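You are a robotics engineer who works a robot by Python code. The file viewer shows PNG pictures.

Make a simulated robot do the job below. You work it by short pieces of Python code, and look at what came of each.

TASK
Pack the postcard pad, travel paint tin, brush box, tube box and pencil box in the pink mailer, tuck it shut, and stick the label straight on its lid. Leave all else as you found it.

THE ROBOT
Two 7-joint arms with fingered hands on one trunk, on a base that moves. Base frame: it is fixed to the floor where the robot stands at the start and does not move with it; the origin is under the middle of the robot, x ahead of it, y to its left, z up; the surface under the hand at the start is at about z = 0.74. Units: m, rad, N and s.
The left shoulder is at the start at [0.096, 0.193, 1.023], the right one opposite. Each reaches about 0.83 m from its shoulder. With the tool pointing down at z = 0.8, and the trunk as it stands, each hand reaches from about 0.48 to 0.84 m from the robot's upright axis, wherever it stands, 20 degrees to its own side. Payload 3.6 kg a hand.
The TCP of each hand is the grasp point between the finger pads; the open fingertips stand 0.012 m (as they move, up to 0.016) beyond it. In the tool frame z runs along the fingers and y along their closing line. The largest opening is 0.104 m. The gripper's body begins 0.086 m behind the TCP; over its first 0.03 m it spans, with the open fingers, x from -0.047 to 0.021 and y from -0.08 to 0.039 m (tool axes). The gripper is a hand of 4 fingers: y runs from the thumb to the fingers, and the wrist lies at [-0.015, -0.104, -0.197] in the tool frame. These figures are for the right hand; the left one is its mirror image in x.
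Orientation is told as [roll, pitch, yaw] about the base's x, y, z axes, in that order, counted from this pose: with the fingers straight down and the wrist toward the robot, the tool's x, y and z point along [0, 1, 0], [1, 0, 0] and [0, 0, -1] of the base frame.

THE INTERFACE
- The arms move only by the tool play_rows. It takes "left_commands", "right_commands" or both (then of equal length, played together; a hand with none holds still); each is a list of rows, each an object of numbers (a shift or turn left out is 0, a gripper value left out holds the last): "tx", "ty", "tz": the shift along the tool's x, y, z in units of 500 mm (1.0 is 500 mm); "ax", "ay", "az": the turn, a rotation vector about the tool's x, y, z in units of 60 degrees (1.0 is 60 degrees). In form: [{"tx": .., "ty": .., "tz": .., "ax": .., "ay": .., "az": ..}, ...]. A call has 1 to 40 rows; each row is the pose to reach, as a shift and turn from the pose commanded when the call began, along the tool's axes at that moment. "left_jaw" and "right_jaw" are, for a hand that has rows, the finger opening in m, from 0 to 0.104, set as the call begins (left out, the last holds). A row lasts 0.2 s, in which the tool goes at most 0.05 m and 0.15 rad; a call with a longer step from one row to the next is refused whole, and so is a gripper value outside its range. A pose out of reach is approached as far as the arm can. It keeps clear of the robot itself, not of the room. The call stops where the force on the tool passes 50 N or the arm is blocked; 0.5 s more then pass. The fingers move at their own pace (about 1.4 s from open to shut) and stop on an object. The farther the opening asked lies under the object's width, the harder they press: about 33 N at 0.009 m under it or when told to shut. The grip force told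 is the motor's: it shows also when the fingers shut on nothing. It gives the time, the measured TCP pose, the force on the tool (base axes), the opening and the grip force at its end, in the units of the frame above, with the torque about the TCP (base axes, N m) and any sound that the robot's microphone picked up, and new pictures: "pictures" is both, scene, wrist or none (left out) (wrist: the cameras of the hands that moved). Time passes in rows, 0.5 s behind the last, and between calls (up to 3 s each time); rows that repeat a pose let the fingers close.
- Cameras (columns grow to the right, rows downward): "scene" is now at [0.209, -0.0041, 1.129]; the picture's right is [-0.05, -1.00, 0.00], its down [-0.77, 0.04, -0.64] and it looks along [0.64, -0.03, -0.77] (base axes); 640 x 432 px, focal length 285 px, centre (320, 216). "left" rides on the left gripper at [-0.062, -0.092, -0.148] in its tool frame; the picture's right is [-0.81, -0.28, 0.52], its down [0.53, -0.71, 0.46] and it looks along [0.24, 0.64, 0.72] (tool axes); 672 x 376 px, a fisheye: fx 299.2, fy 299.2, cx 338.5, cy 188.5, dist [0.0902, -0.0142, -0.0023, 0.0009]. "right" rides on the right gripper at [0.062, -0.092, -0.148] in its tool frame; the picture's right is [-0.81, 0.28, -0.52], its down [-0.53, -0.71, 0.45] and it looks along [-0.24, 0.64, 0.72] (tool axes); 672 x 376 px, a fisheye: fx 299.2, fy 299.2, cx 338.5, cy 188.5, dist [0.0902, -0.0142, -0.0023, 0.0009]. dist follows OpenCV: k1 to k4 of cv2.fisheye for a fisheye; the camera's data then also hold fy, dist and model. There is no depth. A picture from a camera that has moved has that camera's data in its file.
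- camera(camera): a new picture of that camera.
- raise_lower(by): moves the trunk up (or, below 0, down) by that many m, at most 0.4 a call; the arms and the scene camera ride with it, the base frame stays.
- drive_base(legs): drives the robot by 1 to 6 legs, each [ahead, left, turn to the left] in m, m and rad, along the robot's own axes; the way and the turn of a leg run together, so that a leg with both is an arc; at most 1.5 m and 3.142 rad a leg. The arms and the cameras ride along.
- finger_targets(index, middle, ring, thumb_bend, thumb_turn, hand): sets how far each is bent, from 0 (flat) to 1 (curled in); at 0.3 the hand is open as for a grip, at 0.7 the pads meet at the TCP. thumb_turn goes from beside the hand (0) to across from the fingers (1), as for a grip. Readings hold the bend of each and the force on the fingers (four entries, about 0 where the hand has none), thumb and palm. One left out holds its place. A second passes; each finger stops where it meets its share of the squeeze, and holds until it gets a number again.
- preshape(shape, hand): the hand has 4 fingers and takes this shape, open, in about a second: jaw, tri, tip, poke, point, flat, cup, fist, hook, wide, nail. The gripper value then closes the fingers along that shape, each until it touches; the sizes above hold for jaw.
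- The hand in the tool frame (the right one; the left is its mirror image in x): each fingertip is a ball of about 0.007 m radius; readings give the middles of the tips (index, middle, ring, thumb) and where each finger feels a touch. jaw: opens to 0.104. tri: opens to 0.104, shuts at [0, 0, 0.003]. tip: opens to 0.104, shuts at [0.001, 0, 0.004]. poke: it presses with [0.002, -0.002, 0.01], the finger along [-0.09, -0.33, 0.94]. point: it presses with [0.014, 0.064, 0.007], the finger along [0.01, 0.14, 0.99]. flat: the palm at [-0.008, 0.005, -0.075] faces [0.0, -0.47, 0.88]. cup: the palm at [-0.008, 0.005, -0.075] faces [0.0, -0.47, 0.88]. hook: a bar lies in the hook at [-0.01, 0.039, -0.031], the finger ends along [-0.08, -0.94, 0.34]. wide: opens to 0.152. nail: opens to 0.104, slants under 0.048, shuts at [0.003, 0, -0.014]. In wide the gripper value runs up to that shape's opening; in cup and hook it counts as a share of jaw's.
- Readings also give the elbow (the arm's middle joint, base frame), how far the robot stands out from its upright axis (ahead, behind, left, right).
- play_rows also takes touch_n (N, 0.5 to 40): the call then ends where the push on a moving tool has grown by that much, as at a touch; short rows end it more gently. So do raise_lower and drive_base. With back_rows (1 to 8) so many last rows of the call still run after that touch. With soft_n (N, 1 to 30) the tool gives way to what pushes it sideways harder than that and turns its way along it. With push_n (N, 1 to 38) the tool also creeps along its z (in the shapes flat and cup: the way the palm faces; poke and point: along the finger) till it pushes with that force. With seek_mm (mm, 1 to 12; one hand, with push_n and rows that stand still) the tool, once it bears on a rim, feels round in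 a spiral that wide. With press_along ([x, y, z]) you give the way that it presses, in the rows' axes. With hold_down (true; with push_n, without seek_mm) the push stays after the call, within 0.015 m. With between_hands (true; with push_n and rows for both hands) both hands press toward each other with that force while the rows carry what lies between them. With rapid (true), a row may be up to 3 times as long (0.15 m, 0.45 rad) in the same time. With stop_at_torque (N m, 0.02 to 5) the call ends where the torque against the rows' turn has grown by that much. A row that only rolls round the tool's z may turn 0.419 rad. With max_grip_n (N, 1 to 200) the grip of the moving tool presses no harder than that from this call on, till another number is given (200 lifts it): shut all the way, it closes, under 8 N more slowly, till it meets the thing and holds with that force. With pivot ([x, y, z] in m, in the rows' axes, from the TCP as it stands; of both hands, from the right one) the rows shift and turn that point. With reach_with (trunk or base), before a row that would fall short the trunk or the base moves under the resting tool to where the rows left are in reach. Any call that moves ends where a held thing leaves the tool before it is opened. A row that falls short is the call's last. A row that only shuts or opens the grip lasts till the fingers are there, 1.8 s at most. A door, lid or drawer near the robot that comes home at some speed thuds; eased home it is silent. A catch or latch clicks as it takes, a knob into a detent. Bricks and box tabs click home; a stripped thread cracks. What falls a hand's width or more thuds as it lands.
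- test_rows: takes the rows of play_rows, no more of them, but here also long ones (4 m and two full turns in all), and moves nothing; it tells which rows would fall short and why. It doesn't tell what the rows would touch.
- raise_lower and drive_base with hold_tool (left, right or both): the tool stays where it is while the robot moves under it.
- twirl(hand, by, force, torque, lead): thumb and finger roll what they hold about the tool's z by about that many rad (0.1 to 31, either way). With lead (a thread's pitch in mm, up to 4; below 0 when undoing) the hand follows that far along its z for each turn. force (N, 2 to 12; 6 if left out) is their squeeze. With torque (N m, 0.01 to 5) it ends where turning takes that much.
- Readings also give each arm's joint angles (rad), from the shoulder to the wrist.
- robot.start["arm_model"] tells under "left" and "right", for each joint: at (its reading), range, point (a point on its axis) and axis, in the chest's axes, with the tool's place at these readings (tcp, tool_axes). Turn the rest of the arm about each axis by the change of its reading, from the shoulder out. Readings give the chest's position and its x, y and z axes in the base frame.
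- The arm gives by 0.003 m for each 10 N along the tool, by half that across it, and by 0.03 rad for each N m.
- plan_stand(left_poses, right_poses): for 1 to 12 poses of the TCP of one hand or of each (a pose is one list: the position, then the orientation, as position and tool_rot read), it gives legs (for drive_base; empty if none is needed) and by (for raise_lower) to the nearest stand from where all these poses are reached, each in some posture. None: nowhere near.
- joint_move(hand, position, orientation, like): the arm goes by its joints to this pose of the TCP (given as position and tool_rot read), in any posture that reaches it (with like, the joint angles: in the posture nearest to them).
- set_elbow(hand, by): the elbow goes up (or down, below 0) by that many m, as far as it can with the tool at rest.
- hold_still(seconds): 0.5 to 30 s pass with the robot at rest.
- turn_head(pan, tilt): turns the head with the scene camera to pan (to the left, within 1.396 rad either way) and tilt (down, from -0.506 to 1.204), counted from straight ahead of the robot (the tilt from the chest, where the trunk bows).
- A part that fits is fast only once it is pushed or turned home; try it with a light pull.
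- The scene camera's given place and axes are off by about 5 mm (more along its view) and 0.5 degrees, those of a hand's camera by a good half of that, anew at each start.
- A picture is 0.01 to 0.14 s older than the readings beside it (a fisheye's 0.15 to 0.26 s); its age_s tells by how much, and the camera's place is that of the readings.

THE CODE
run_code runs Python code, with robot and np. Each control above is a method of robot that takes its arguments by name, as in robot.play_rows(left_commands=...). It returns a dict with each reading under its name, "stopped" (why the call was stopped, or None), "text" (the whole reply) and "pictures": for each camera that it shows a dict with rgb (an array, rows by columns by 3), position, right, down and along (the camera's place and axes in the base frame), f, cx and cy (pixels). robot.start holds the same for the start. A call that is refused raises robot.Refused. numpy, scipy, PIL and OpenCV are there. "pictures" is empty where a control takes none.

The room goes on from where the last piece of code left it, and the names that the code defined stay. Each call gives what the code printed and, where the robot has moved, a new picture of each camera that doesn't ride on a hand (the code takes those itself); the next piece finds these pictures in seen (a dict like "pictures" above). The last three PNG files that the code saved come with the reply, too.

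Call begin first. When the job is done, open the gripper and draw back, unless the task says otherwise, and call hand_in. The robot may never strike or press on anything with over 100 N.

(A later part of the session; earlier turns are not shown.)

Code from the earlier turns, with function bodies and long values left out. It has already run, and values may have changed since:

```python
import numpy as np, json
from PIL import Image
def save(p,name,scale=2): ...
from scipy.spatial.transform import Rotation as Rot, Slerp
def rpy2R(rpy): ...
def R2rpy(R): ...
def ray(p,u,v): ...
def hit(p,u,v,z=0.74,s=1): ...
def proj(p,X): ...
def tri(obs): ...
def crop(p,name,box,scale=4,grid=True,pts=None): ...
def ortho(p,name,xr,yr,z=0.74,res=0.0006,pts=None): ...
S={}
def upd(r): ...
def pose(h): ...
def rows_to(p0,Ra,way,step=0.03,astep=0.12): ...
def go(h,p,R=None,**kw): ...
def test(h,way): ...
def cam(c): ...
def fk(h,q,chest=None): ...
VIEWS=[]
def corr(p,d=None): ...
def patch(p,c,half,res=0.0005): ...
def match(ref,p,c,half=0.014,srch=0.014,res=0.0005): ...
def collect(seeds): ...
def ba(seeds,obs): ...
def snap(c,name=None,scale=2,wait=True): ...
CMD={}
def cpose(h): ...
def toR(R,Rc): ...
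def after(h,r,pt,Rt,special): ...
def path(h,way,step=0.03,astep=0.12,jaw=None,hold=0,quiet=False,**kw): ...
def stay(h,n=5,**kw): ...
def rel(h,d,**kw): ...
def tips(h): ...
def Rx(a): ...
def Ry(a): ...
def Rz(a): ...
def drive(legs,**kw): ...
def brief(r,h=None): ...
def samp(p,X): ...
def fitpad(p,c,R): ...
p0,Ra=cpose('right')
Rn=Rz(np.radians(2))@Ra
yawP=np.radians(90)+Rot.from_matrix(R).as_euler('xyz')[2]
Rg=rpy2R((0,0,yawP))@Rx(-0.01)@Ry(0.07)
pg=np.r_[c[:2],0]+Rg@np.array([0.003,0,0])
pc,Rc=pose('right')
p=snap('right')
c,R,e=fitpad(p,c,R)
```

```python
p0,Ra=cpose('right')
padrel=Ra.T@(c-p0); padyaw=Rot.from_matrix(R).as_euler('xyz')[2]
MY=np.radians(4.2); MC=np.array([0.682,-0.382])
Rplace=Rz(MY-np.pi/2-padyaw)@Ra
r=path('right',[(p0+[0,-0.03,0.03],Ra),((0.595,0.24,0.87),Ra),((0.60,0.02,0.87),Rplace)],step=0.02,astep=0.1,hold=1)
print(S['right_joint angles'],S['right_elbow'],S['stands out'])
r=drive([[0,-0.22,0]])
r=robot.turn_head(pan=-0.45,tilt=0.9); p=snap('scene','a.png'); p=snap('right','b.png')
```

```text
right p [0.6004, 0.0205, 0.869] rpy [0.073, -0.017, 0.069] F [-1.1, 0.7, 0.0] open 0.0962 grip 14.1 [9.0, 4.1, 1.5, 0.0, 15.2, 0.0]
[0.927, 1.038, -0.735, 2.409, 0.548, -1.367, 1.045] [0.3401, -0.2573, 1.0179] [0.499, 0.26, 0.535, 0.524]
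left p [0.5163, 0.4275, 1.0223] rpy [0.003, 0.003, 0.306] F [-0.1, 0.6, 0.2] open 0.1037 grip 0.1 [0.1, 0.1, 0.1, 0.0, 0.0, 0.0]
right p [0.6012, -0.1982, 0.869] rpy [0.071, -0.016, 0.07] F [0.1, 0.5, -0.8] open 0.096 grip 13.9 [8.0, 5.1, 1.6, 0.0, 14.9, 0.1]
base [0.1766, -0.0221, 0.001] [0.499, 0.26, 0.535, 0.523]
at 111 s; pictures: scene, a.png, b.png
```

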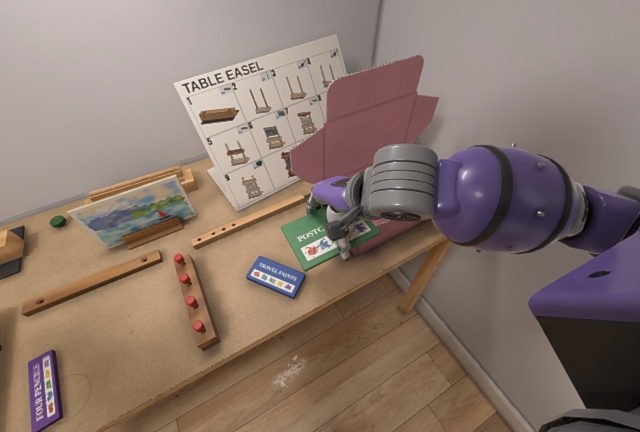

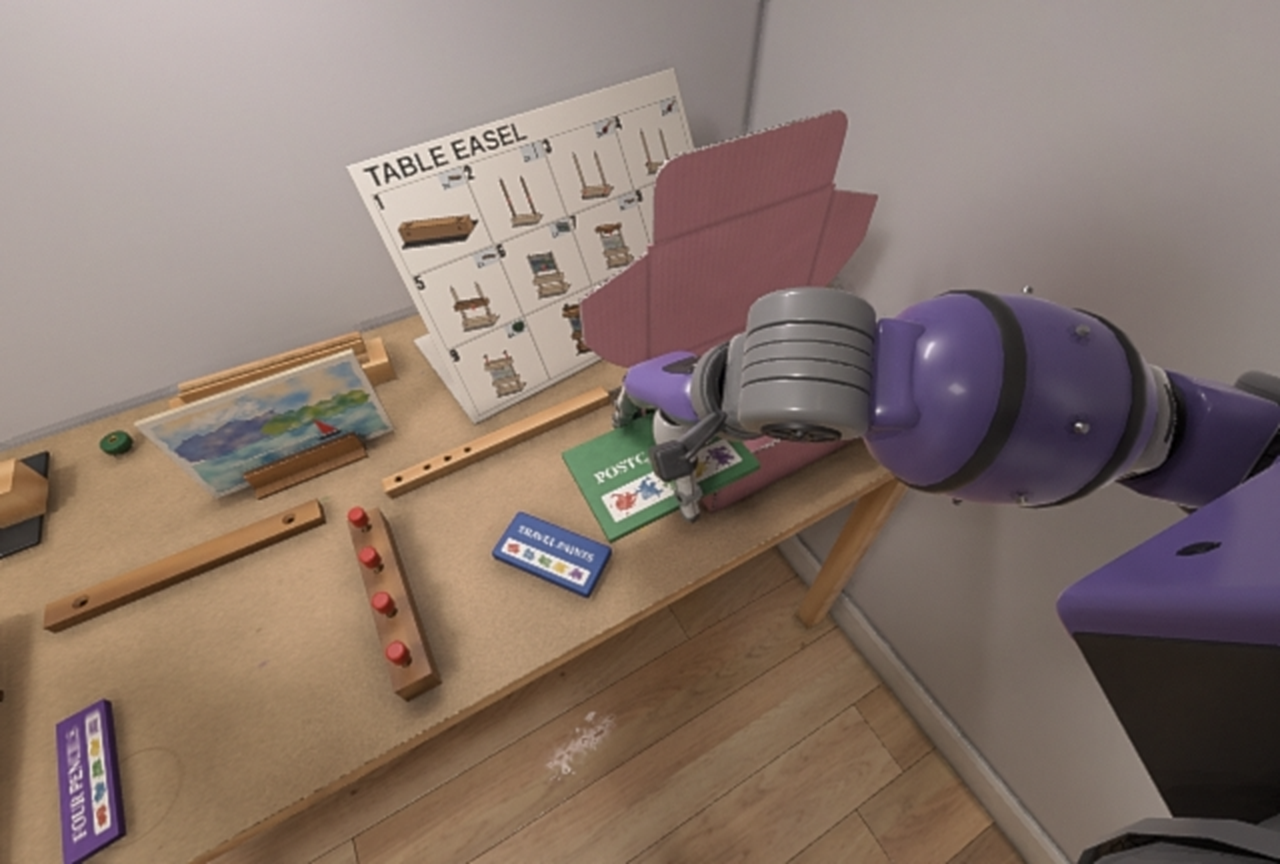

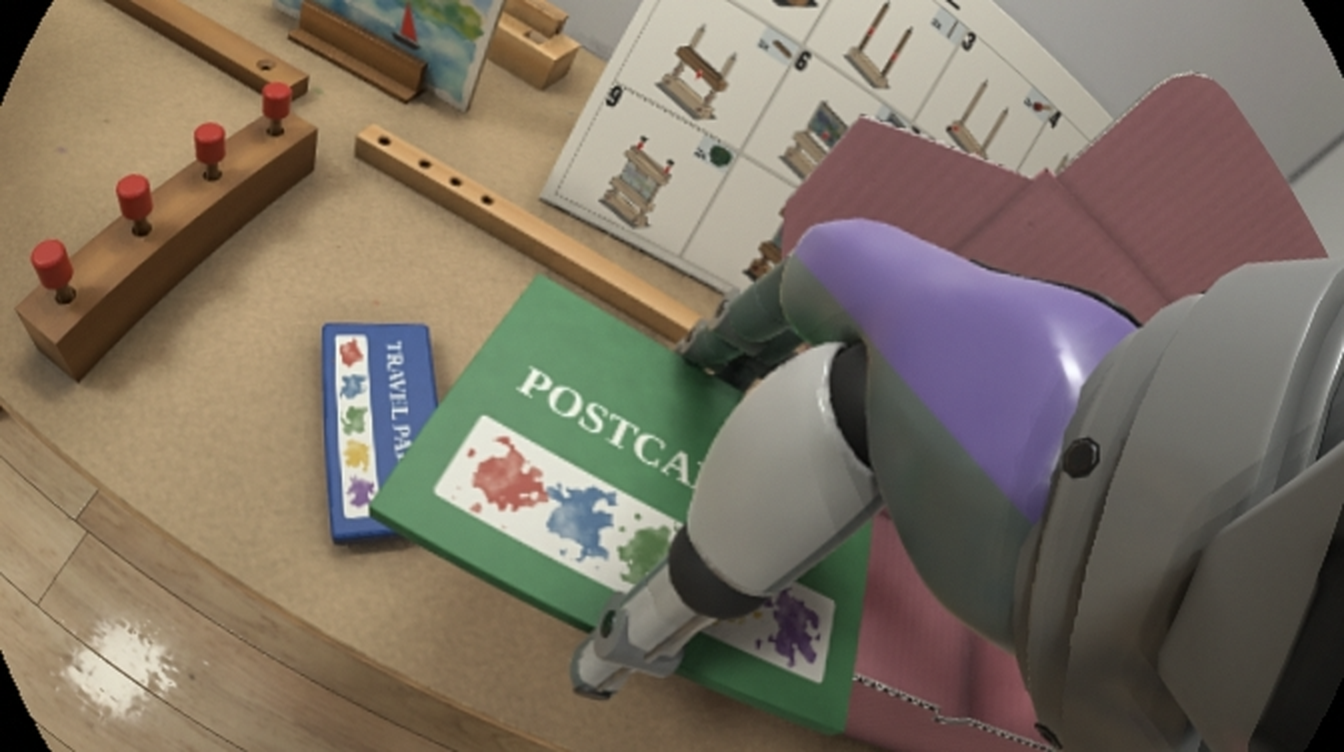

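```python
def Mw(u,v,z):  # mailer frame: u to the back, v to the left
    return np.r_[MC+np.array([[np.cos(MY),-np.sin(MY)],[np.sin(MY),np.cos(MY)]])@np.array([u,v]),z]
def mcorners(): return [Mw(a*0.079,b*0.124,z) for a in(-1,1) for b in(-1,1) for z in(0.74,0.823)]
r=path('right',[((0.63,-0.36,0.87),Rplace),(Mw(-0.003,0.002,0.85),Rplace)],step=0.02,hold=1)
print(S['right_joint angles'],S['right_elbow'],S['stands out'],tips('right'))
p=snap('right'); crop(p,'b.png',(100,0,560,376),2.5,pts=mcorners())
p=snap('scene'); crop(p,'a.png',(270,40,500,290),4,pts=mcorners())
```

```text
right p [0.6785, -0.3801, 0.8486] rpy [0.07, -0.012, 0.064] F [0.3, 0.7, -0.6] open 0.097 grip 14.0 [7.3, 4.9, 1.8, 0.1, 14.5, 0.1]
[0.862, 1.309, -0.597, 1.878, 1.028, -0.826, 0.52] [0.3071, -0.513, 1.0863] [0.576, 0.26, 0.535, 0.56] [[ 0.7347 -0.3712  0.8451]
 [ 0.7329 -0.3875  0.8431]
 [ 0.7349 -0.4038  0.8465]
 [ 0.6207 -0.3844  0.8462]]
at 114 s; pictures: scene, b.png, a.png
```

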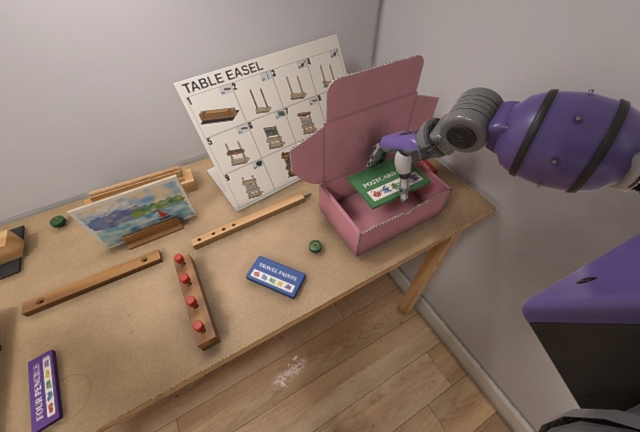

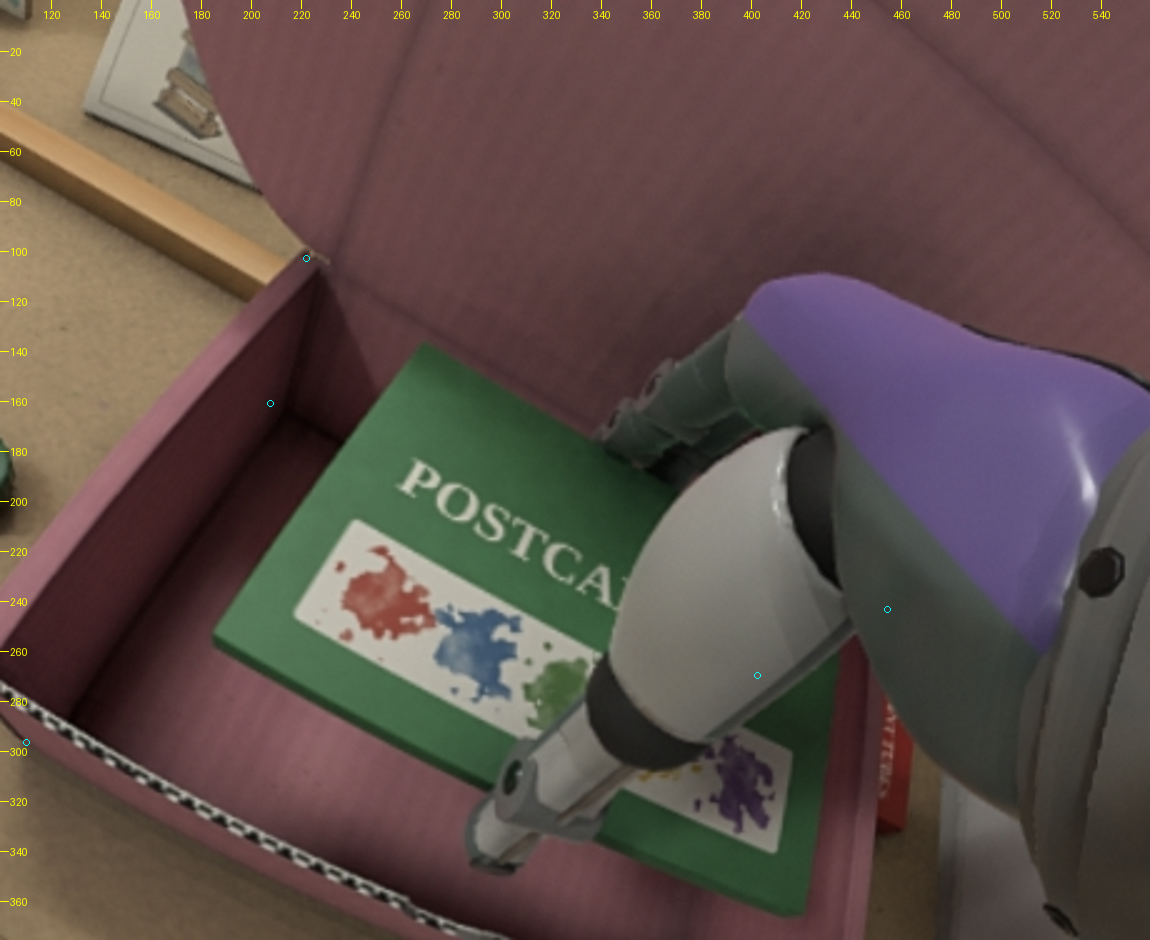

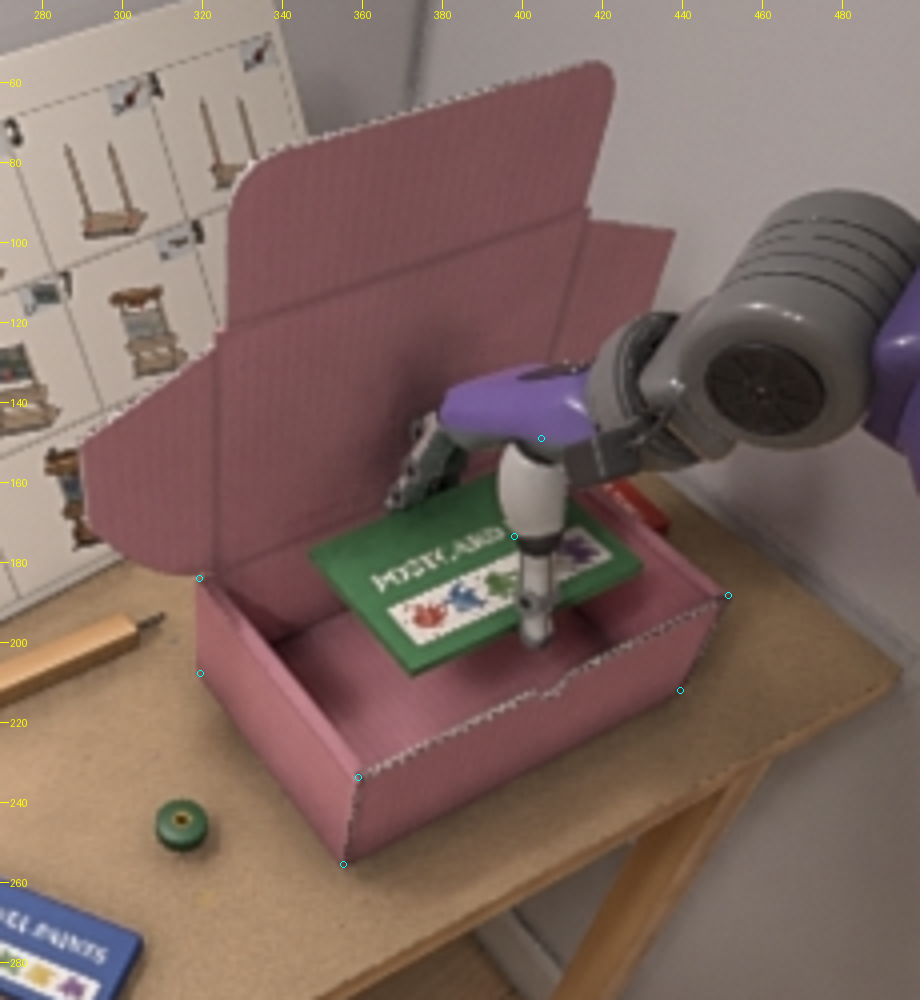

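```python
r=go('right',Mw(-0.002,0.002,0.775),Rplace,step=0.005,touch_n=3)
if not r['stopped']: r=go('right',Mw(-0.002,0.002,0.748),Rplace,step=0.002,touch_n=2.5)
print(S['right_elbow'],S['stands out'],tips('right'))
p=snap('right'); crop(p,'b.png',(60,0,560,376),2.5,pts=mcorners())
```

```text
right p [0.6794, -0.3792, 0.776] rpy [0.068, -0.012, 0.064] F [-0.3, 0.2, -0.5] open 0.097 grip 14.3 [7.4, 4.8, 1.9, 0.0, 14.4, 0.1]
right p [0.6802, -0.3813, 0.7567] rpy [0.068, -0.015, 0.063] F [-0.2, 0.6, 0.1] open 0.0964 grip 14.0 [6.6, 6.7, 2.2, 0.1, 14.6, 0.0]
   >> ["stopped in row 13 (right hand): the force on the tool changed by as much as was asked; the commanded pose now lies on the row's line, as far along as the tool got"]
[0.3132, -0.4965, 1.0429] [0.578, 0.26, 0.535, 0.543] [[ 0.7364 -0.3724  0.7534]
 [ 0.7346 -0.3882  0.7535]
 [ 0.7354 -0.4049  0.7553]
 [ 0.6235 -0.3846  0.7537]]
at 122 s; pictures: scene, b.png
```

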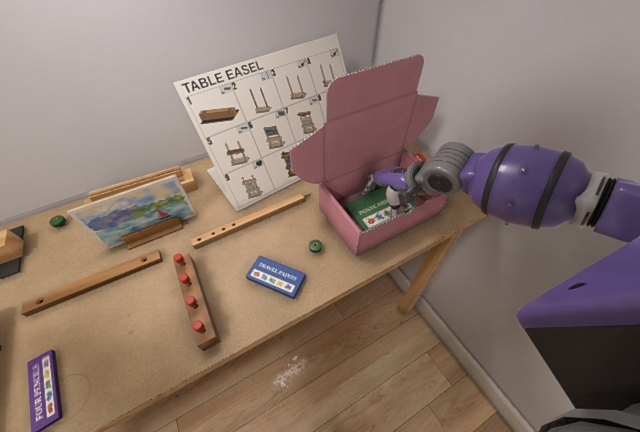

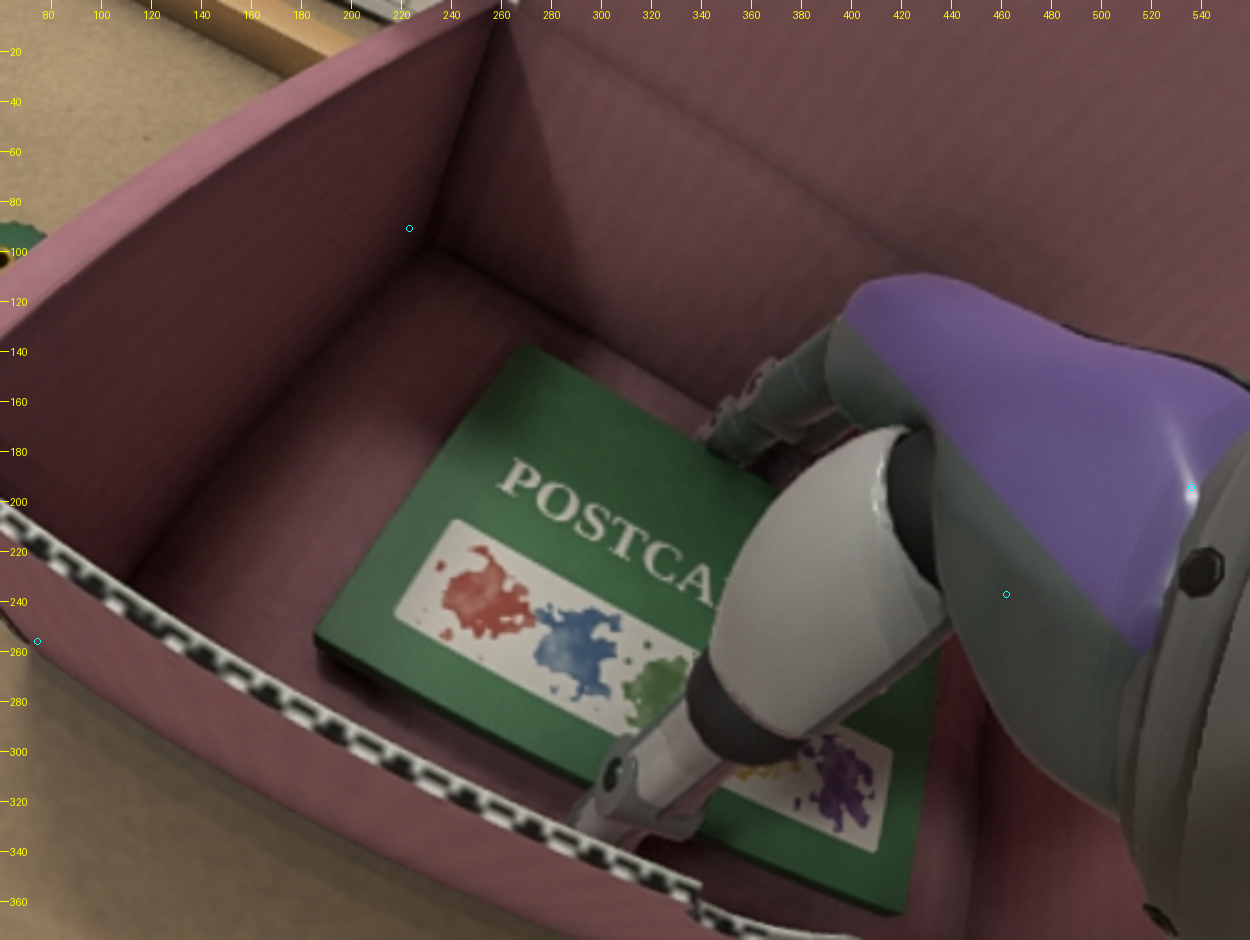

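```python
r=stay('right',6,jaw=0.107); print(tips('right'))
r=rel('right',(0,0,0.03),step=0.005,touch_n=4)
if not r['stopped']: r=rel('right',(-0.002,0,0.08),step=0.015)
p=snap('right'); crop(p,'b.png',(60,0,560,376),2.5,pts=mcorners())
```

```text
right p [0.6802, -0.3812, 0.7567] rpy [0.068, -0.013, 0.063] F [-1.0, 0.2, -0.4] open 0.1006 grip 0.1 [0.1, 0.3, 0.1, 0.0, 0.0, 0.0]
[[ 0.7369 -0.3717  0.7548]
 [ 0.7399 -0.3878  0.7526]
 [ 0.7412 -0.4041  0.7563]
 [ 0.6188 -0.3854  0.7549]]
right p [0.6813, -0.3806, 0.7844] rpy [0.068, -0.013, 0.063] F [-1.0, 0.3, -0.4] open 0.1007 grip 0.0 [0.0, 0.0, 0.0, 0.1, 0.0, 0.0]
right p [0.6789, -0.3796, 0.8659] rpy [0.068, -0.013, 0.063] F [-0.4, 0.0, 0.5] open 0.1003 grip 0.0 [0.0, 0.0, 0.1, 0.0, 0.0, 0.0]
at 132 s; pictures: scene, b.png
```

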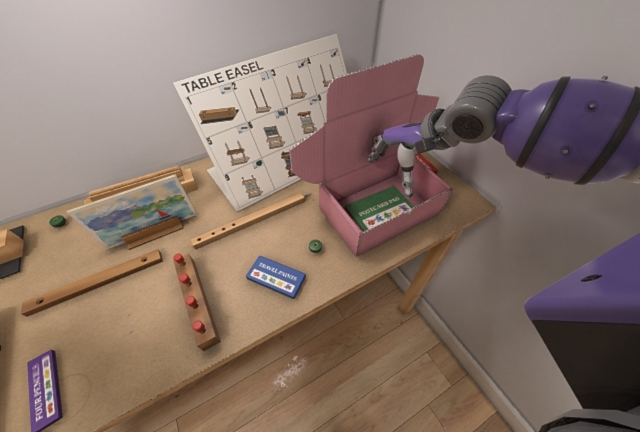

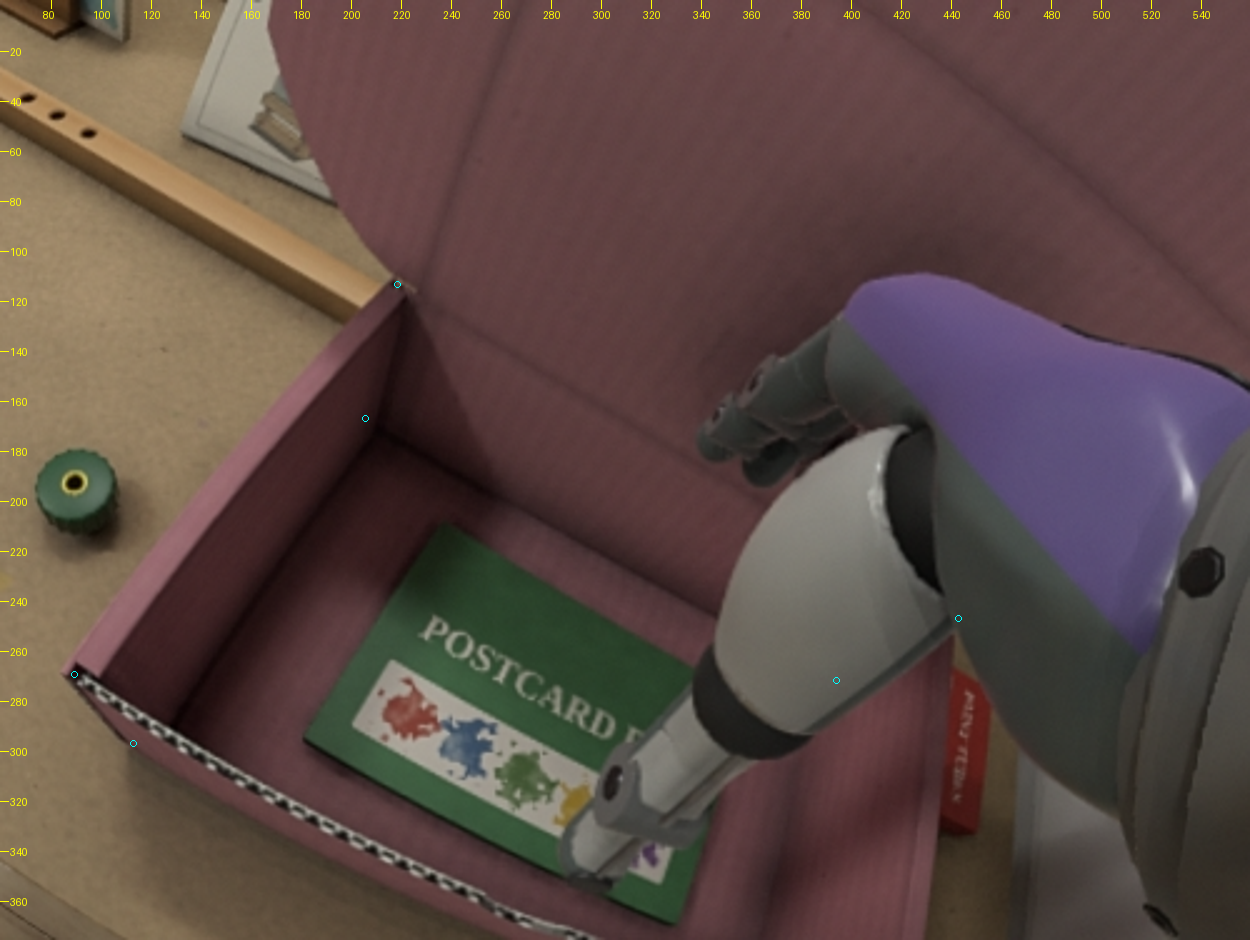

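```python
r=path('right',[((0.62,-0.34,0.89),None),((0.61,-0.15,0.89),(0,0,-0.3))],step=0.03)
r=robot.preshape(shape='jaw',hand='right'); upd(r)
TIN=np.array([0.6212,-0.0908]); yawT=np.radians(-49.1)
Rg=rpy2R((0,0,yawT))@Ry(0.04); pg=np.r_[TIN,0]+Rg@np.array([0.005,0,0])
r=go('right',(pg[0],pg[1],0.83),Rg,jaw=0.076,step=0.02)
r=go('right',(pg[0],pg[1],0.775),Rg,step=0.01,hold=2); print(tips('right'),S['right_joint angles'],S['stands out'])
p=snap('right','a.png'); ortho(p,'b.png',(0.52,0.72),(-0.24,0.0),z=0.7514,res=0.0003,pts=tips('right'))
```

```text
right p [0.6077, -0.1489, 0.8906] rpy [-0.003, 0.001, -0.303] F [-0.1, 0.7, 0.2] open 0.1059 grip 0.1 [0.0, 0.0, 0.1, 0.0, 0.1, 0.1]
right p [0.6248, -0.0884, 0.8305] rpy [0.042, 0.001, -0.855] F [-0.3, 0.1, 0.4] open 0.0756 grip 0.0 [0.0, 0.0, 0.0, 0.1, 0.1, 0.1]
right p [0.6233, -0.0858, 0.7753] rpy [0.042, 0.003, -0.858] F [-0.6, 0.9, -0.1] open 0.077 grip 0.0 [0.1, 0.0, 0.0, 0.0, 0.0, 0.0]
[[ 0.6571 -0.1161  0.7714]
 [ 0.6446 -0.1268  0.7702]
 [ 0.6332 -0.1387  0.7737]
 [ 0.5937 -0.0509  0.7721]] [1.604, 0.382, -1.726, 1.881, 0.609, -1.878, 2.417] [0.496, 0.26, 0.535, 0.341]
at 140 s; pictures: scene, a.png, b.png
```

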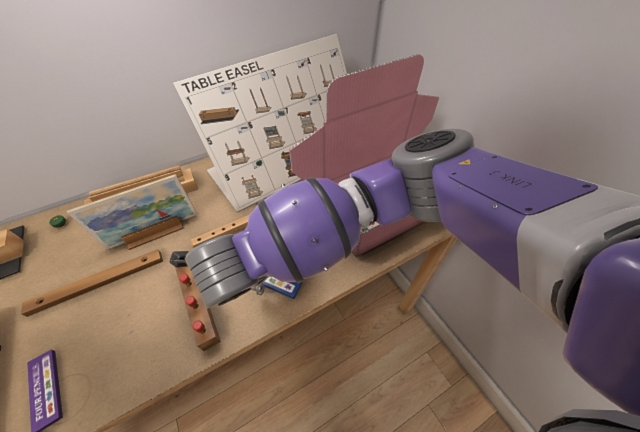

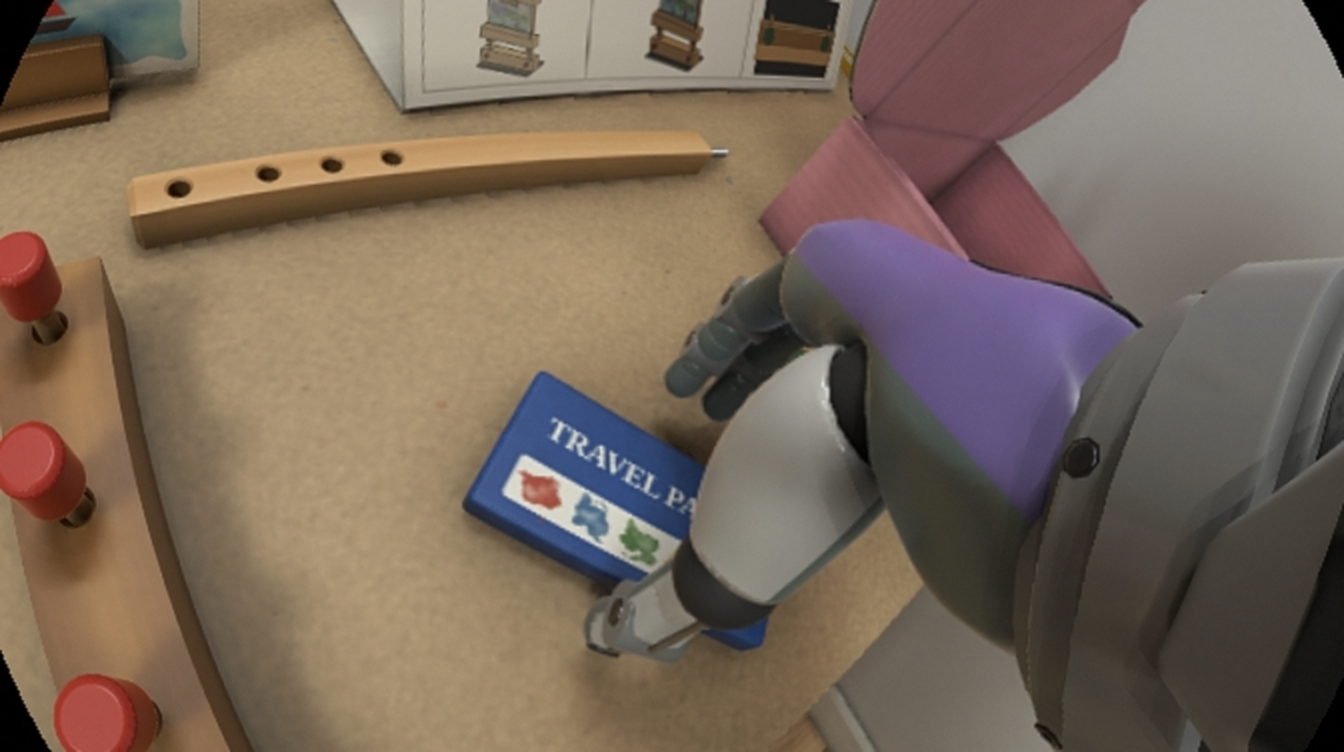

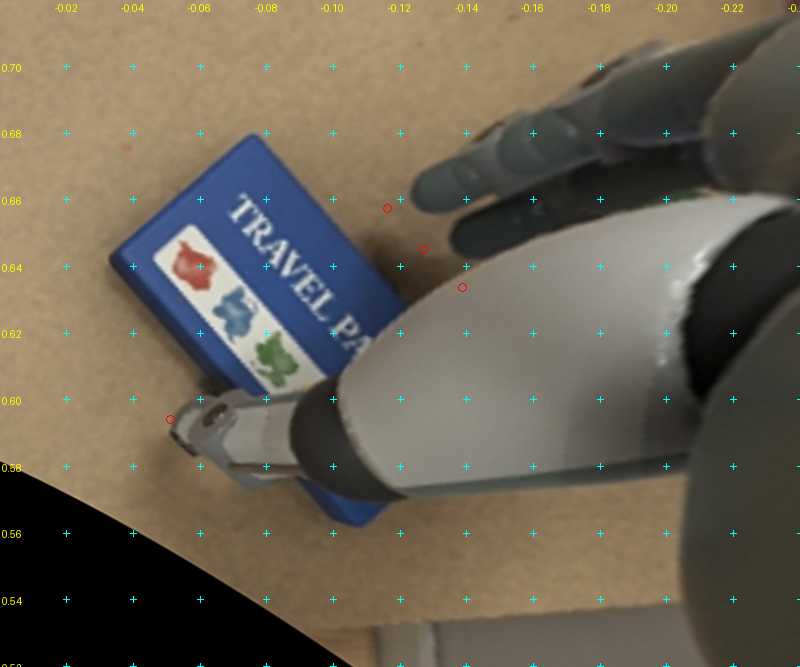

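```python
r=go('right',(pg[0],pg[1],0.745),Rg,step=0.002,touch_n=2.5,jaw=0.07); print(tips('right'))
r=stay('right',8,jaw=0.035,max_grip_n=14,push_n=2); print(tips('right'))
r=rel('right',(0,0,0.025),step=0.005,hold=1); print(tips('right'))
p1=snap('right','a.png'); brief(robot.hold_still(seconds=1.5),'right'); p2=snap('right')
def diff(p1,p2,name): Image.fromarray(np.clip(np.abs(p1['rgb'].astype(int)-p2['rgb'].astype(int))*3,0,255).astype(np.uint8)).save(name)
diff(p1,p2,'b.png')
```

```text
right p [0.6246, -0.0876, 0.752] rpy [0.042, 0.001, -0.858] F [0.3, 0.1, 0.8] open 0.0717 grip 0.2 [0.1, 1.1, 0.0, 0.0, 0.0, 0.0]
   >> ["stopped in row 14 (right hand): the force on the tool changed by as much as was asked; the commanded pose now lies on the row's line, as far along as the tool got"]
[[ 0.6564 -0.1154  0.7482]
 [ 0.644  -0.1262  0.7471]
 [ 0.6329 -0.1378  0.7504]
 [ 0.5954 -0.0551  0.7488]]
right p [0.6247, -0.0878, 0.7515] rpy [0.043, 0.0, -0.853] F [1.5, -1.3, 2.6] open 0.0492 grip 14.3 [7.7, 7.0, 2.2, 0.1, 13.6, 0.0]
[[ 0.6497 -0.107   0.7479]
 [ 0.6362 -0.1177  0.7474]
 [ 0.6245 -0.1287  0.7502]
 [ 0.6011 -0.0615  0.7488]]
right p [0.6242, -0.0868, 0.7773] rpy [0.041, 0.002, -0.855] F [0.0, -0.3, 0.7] open 0.0487 grip 13.9 [7.5, 4.5, 1.8, 0.0, 13.7, 0.0]
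[[ 0.6491 -0.1061  0.7736]
 [ 0.6356 -0.1168  0.7732]
 [ 0.6239 -0.1277  0.776 ]
 [ 0.6007 -0.0605  0.7746]]
right p [0.6242, -0.0866, 0.7771] rpy [0.045, 0.001, -0.857] F [0.6, -0.4, -0.6] open 0.0487 grip 14.5 [7.7, 4.5, 1.5, 0.0, 13.6, 0.0]
at 150 s; pictures: scene, a.png, b.png
```

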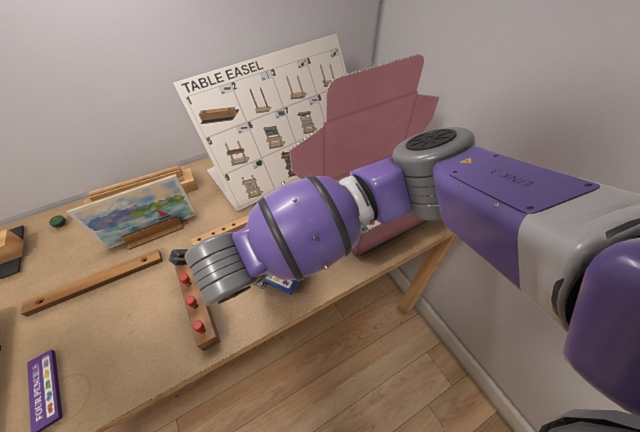

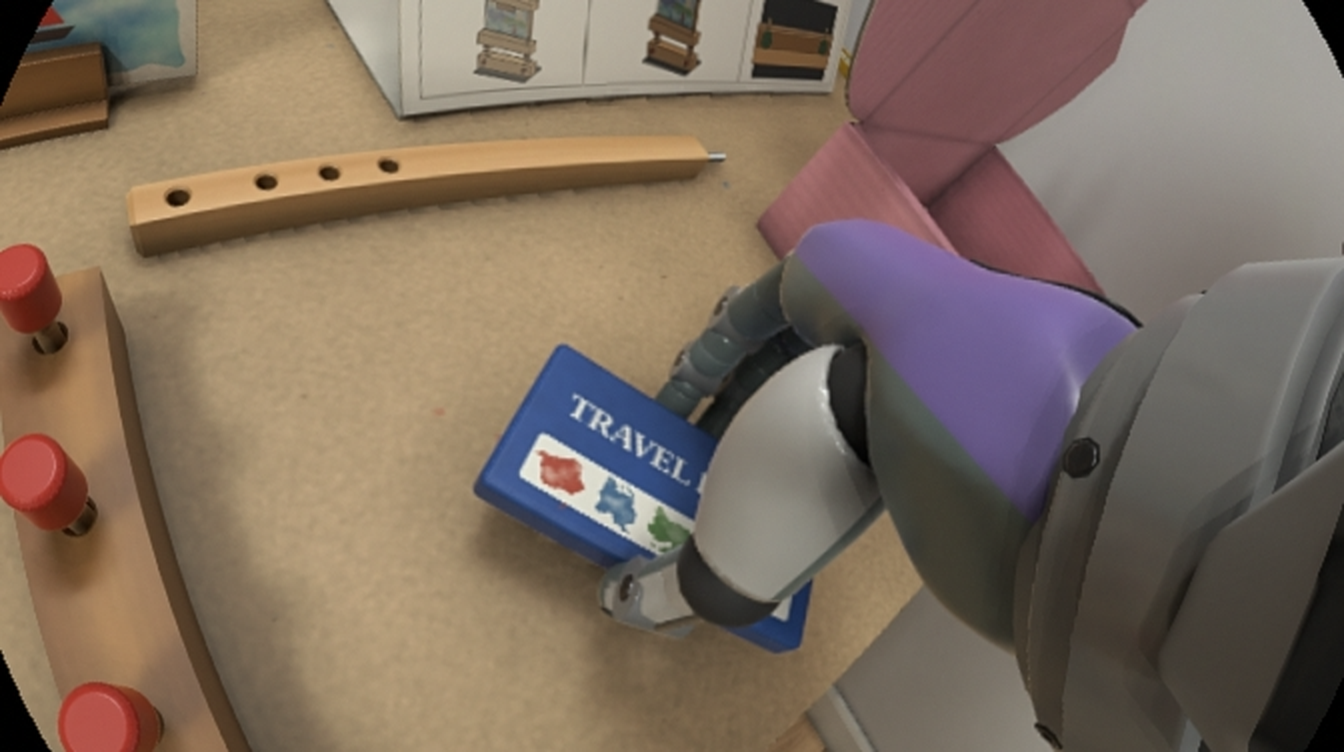

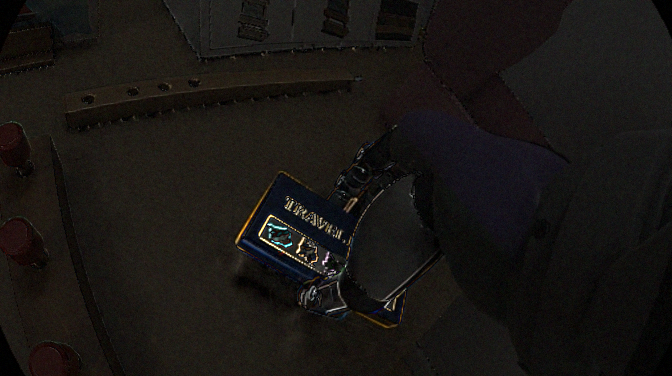

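```python
p0,Ra=cpose('right')
Rpl=rpy2R((0,0,MY))@Ry(0.04)
r=path('right',[(p0+[0,0,0.09],Ra),((0.62,-0.22,0.87),Rpl),((0.64,-0.36,0.87),Rpl),(Mw(-0.008,0.005,0.85),Rpl),(Mw(-0.008,0.005,0.785),Rpl)],step=0.025,astep=0.12,hold=1)
print(S['stands out'],tips('right'))
p=snap('right'); crop(p,'a.png',(60,0,560,376),2.5,pts=mcorners())
```

```text
right p [0.6727, -0.3774, 0.7847] rpy [0.04, 0.001, 0.07] F [0.1, 0.3, -0.7] open 0.0486 grip 13.5 [7.9, 4.3, 1.6, 0.0, 13.7, 0.0]
[0.561, 0.26, 0.536, 0.553] [[ 0.7031 -0.3691  0.781 ]
 [ 0.7035 -0.3863  0.7806]
 [ 0.7055 -0.4024  0.7839]
 [ 0.6379 -0.3781  0.7819]]
at 156 s; pictures: scene, a.png
```

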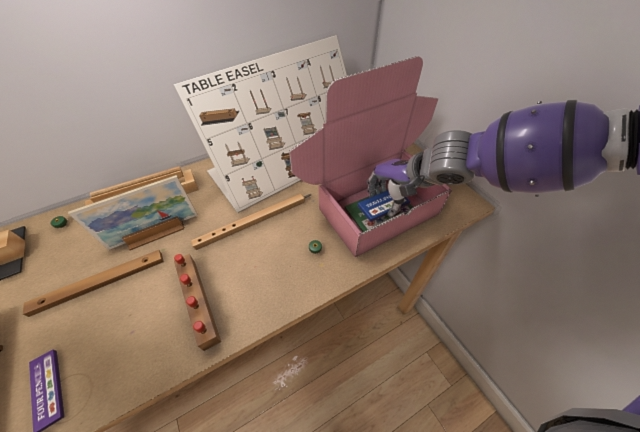

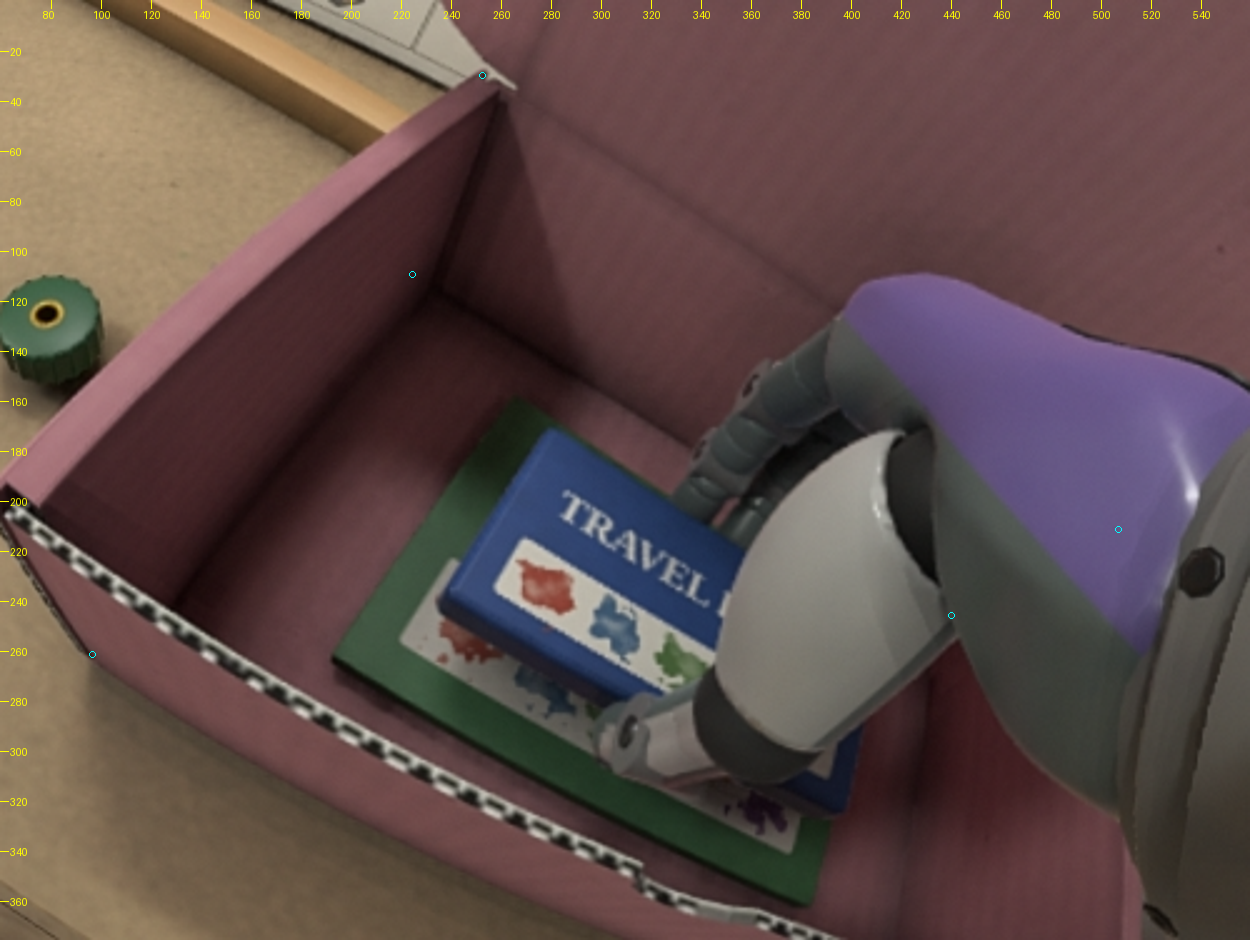

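```python
Rpl=rpy2R((0,0,MY+0.03))@Ry(0.04)
r=go('right',Mw(-0.005,0.005,0.755),Rpl,step=0.002,touch_n=2.5); print(tips('right'))
r=stay('right',6,jaw=0.068)
r=rel('right',(0,0,0.025),step=0.005)
r=rel('right',(-0.01,0,0.09),step=0.02)
p=snap('right'); crop(p,'a.png',(60,0,560,376),2.5,pts=mcorners())
ortho(VIEWS[-2],'b.png',(0.6,0.7),(-0.24,-0.14),z=0.758,res=0.0002)
```

```text
right p [0.6753, -0.3776, 0.7628] rpy [0.035, 0.006, 0.095] F [0.1, -0.7, 0.1] open 0.0485 grip 13.5 [7.8, 4.4, 1.9, 0.0, 13.7, 0.0]
   >> ["stopped in row 15 (right hand): the force on the tool changed by as much as was asked; the commanded pose now lies on the row's line, as far along as the tool got"]
[[ 0.7045 -0.3686  0.7592]
 [ 0.7063 -0.3858  0.7586]
 [ 0.7087 -0.4017  0.762 ]
 [ 0.6402 -0.3813  0.7594]]
right p [0.6756, -0.3774, 0.7632] rpy [0.035, 0.004, 0.095] F [0.6, -0.6, 0.8] open 0.07 grip 0.0 [0.0, 1.3, 0.0, 0.0, 0.1, 0.1]
right p [0.6758, -0.3777, 0.7884] rpy [0.035, 0.006, 0.093] F [-0.2, 0.3, 0.3] open 0.0696 grip 0.0 [0.0, 0.0, 0.0, 0.0, 0.1, 0.0]
right p [0.6644, -0.3779, 0.8782] rpy [0.035, 0.006, 0.095] F [0.2, -0.5, 0.2] open 0.0698 grip 0.1 [0.1, 0.1, 0.0, 0.1, 0.0, 0.0]
at 165 s; pictures: scene, a.png, b.png
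```

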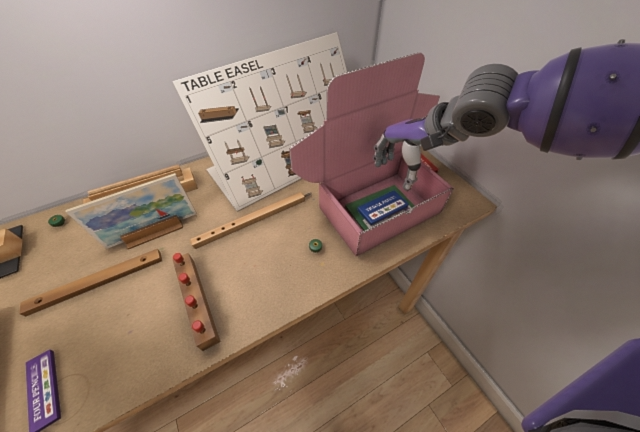

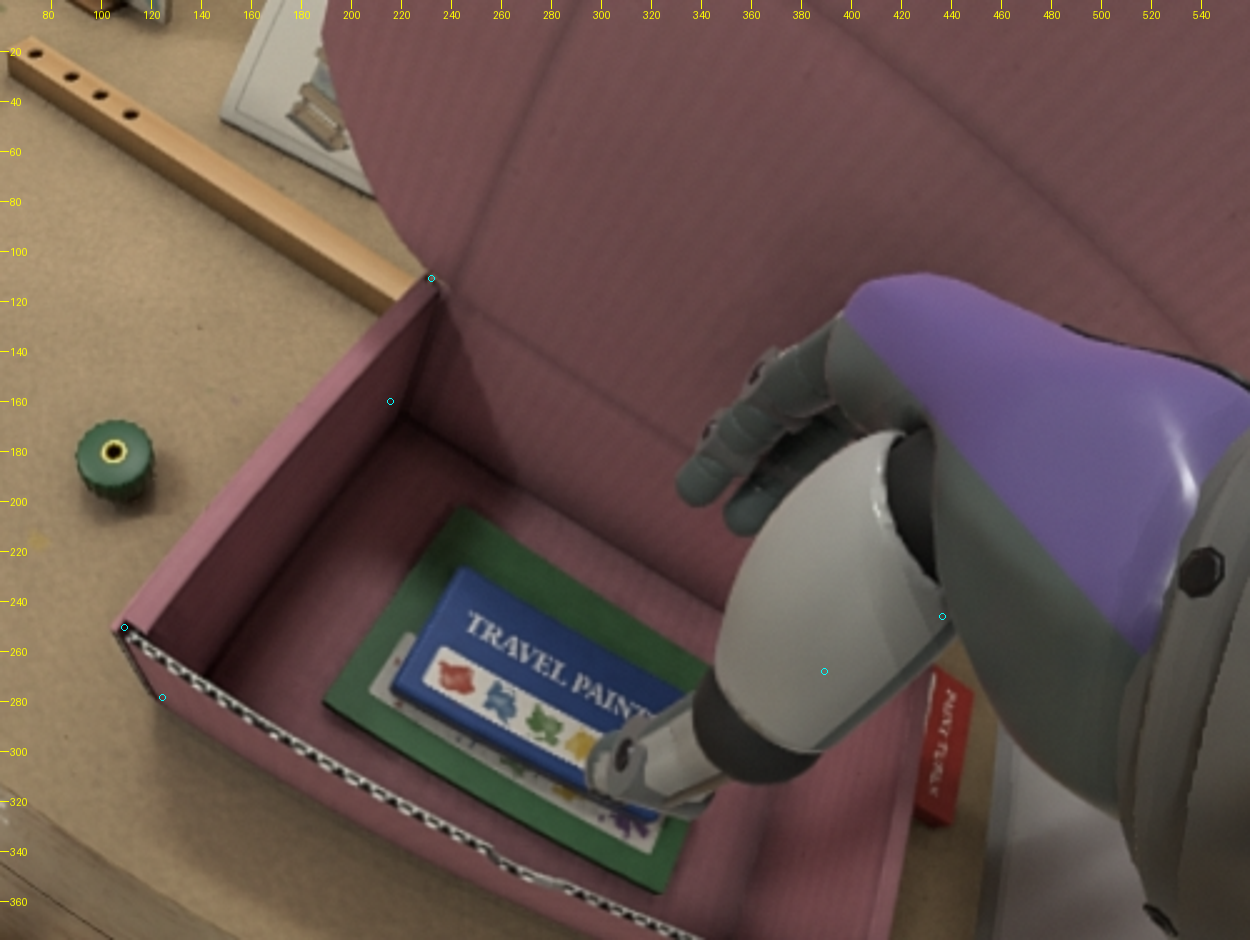

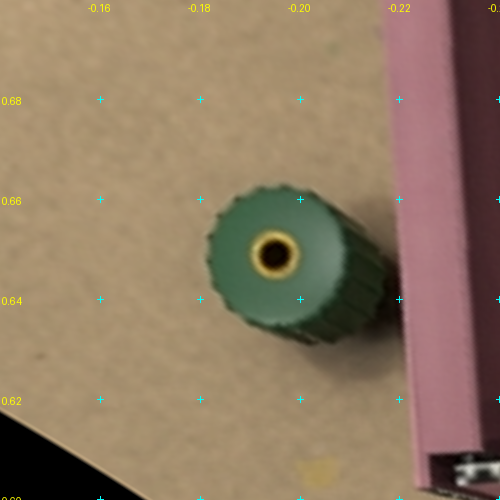

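```python
r=path('right',[((0.61,-0.33,0.89),None),((0.62,-0.22,0.86),(0,0,0.2))],step=0.025)
r=robot.preshape(shape='tri',hand='right'); upd(r)
r=go('right',(0.648,-0.194,0.80),(0,0,0.2),jaw=0.05,step=0.015,hold=4); print(S['right_fingertips'],tips('right'))
p=snap('right','a.png')
ortho(p,'b.png',(0.6,0.7),(-0.24,-0.14),z=0.758,res=0.0002,pts=tips('right'))
o=[(VIEWS[-2],60+114/2.5-.5,452/2.5-.5),(VIEWS[-3],60+47/2.5-.5,314/2.5-.5),(VIEWS[9],587/2-.25,613/2-.25),(VIEWS[16],1021/2-.25,167/2-.25)]
print(tri(o))
crop(VIEWS[16],'c.png',(490,66,530,106),16)
```

```text
right p [0.6202, -0.2203, 0.8585] rpy [0.004, -0.004, 0.202] F [-0.1, -0.2, 0.3] open 0.0698 grip 0.1 [0.0, 0.0, 0.0, 0.0, 0.1, 0.0]
right p [0.648, -0.195, 0.7996] rpy [0.004, -0.004, 0.202] F [-0.5, 0.0, 0.3] open 0.0494 grip 0.0 [0.0, 0.1, 0.0, 0.0, 0.0, 0.1]
[[0.0093, 0.0306, 0.0041], [-0.0087, 0.0321, 0.0039], [-0.025, -0.0069, -0.0544], [0.0003, -0.0333, 0.0028]] [[ 0.6761 -0.1797  0.7957]
 [ 0.6812 -0.1971  0.7958]
 [ 0.6461 -0.2211  0.8539]
 [ 0.6153 -0.2014  0.7967]]
(array([ 0.6497, -0.1926,  0.7555]), [0.0011, 0.0006, 0.0009, 0.0006])
at 171 s; pictures: scene, a.png, b.png, c.png
```

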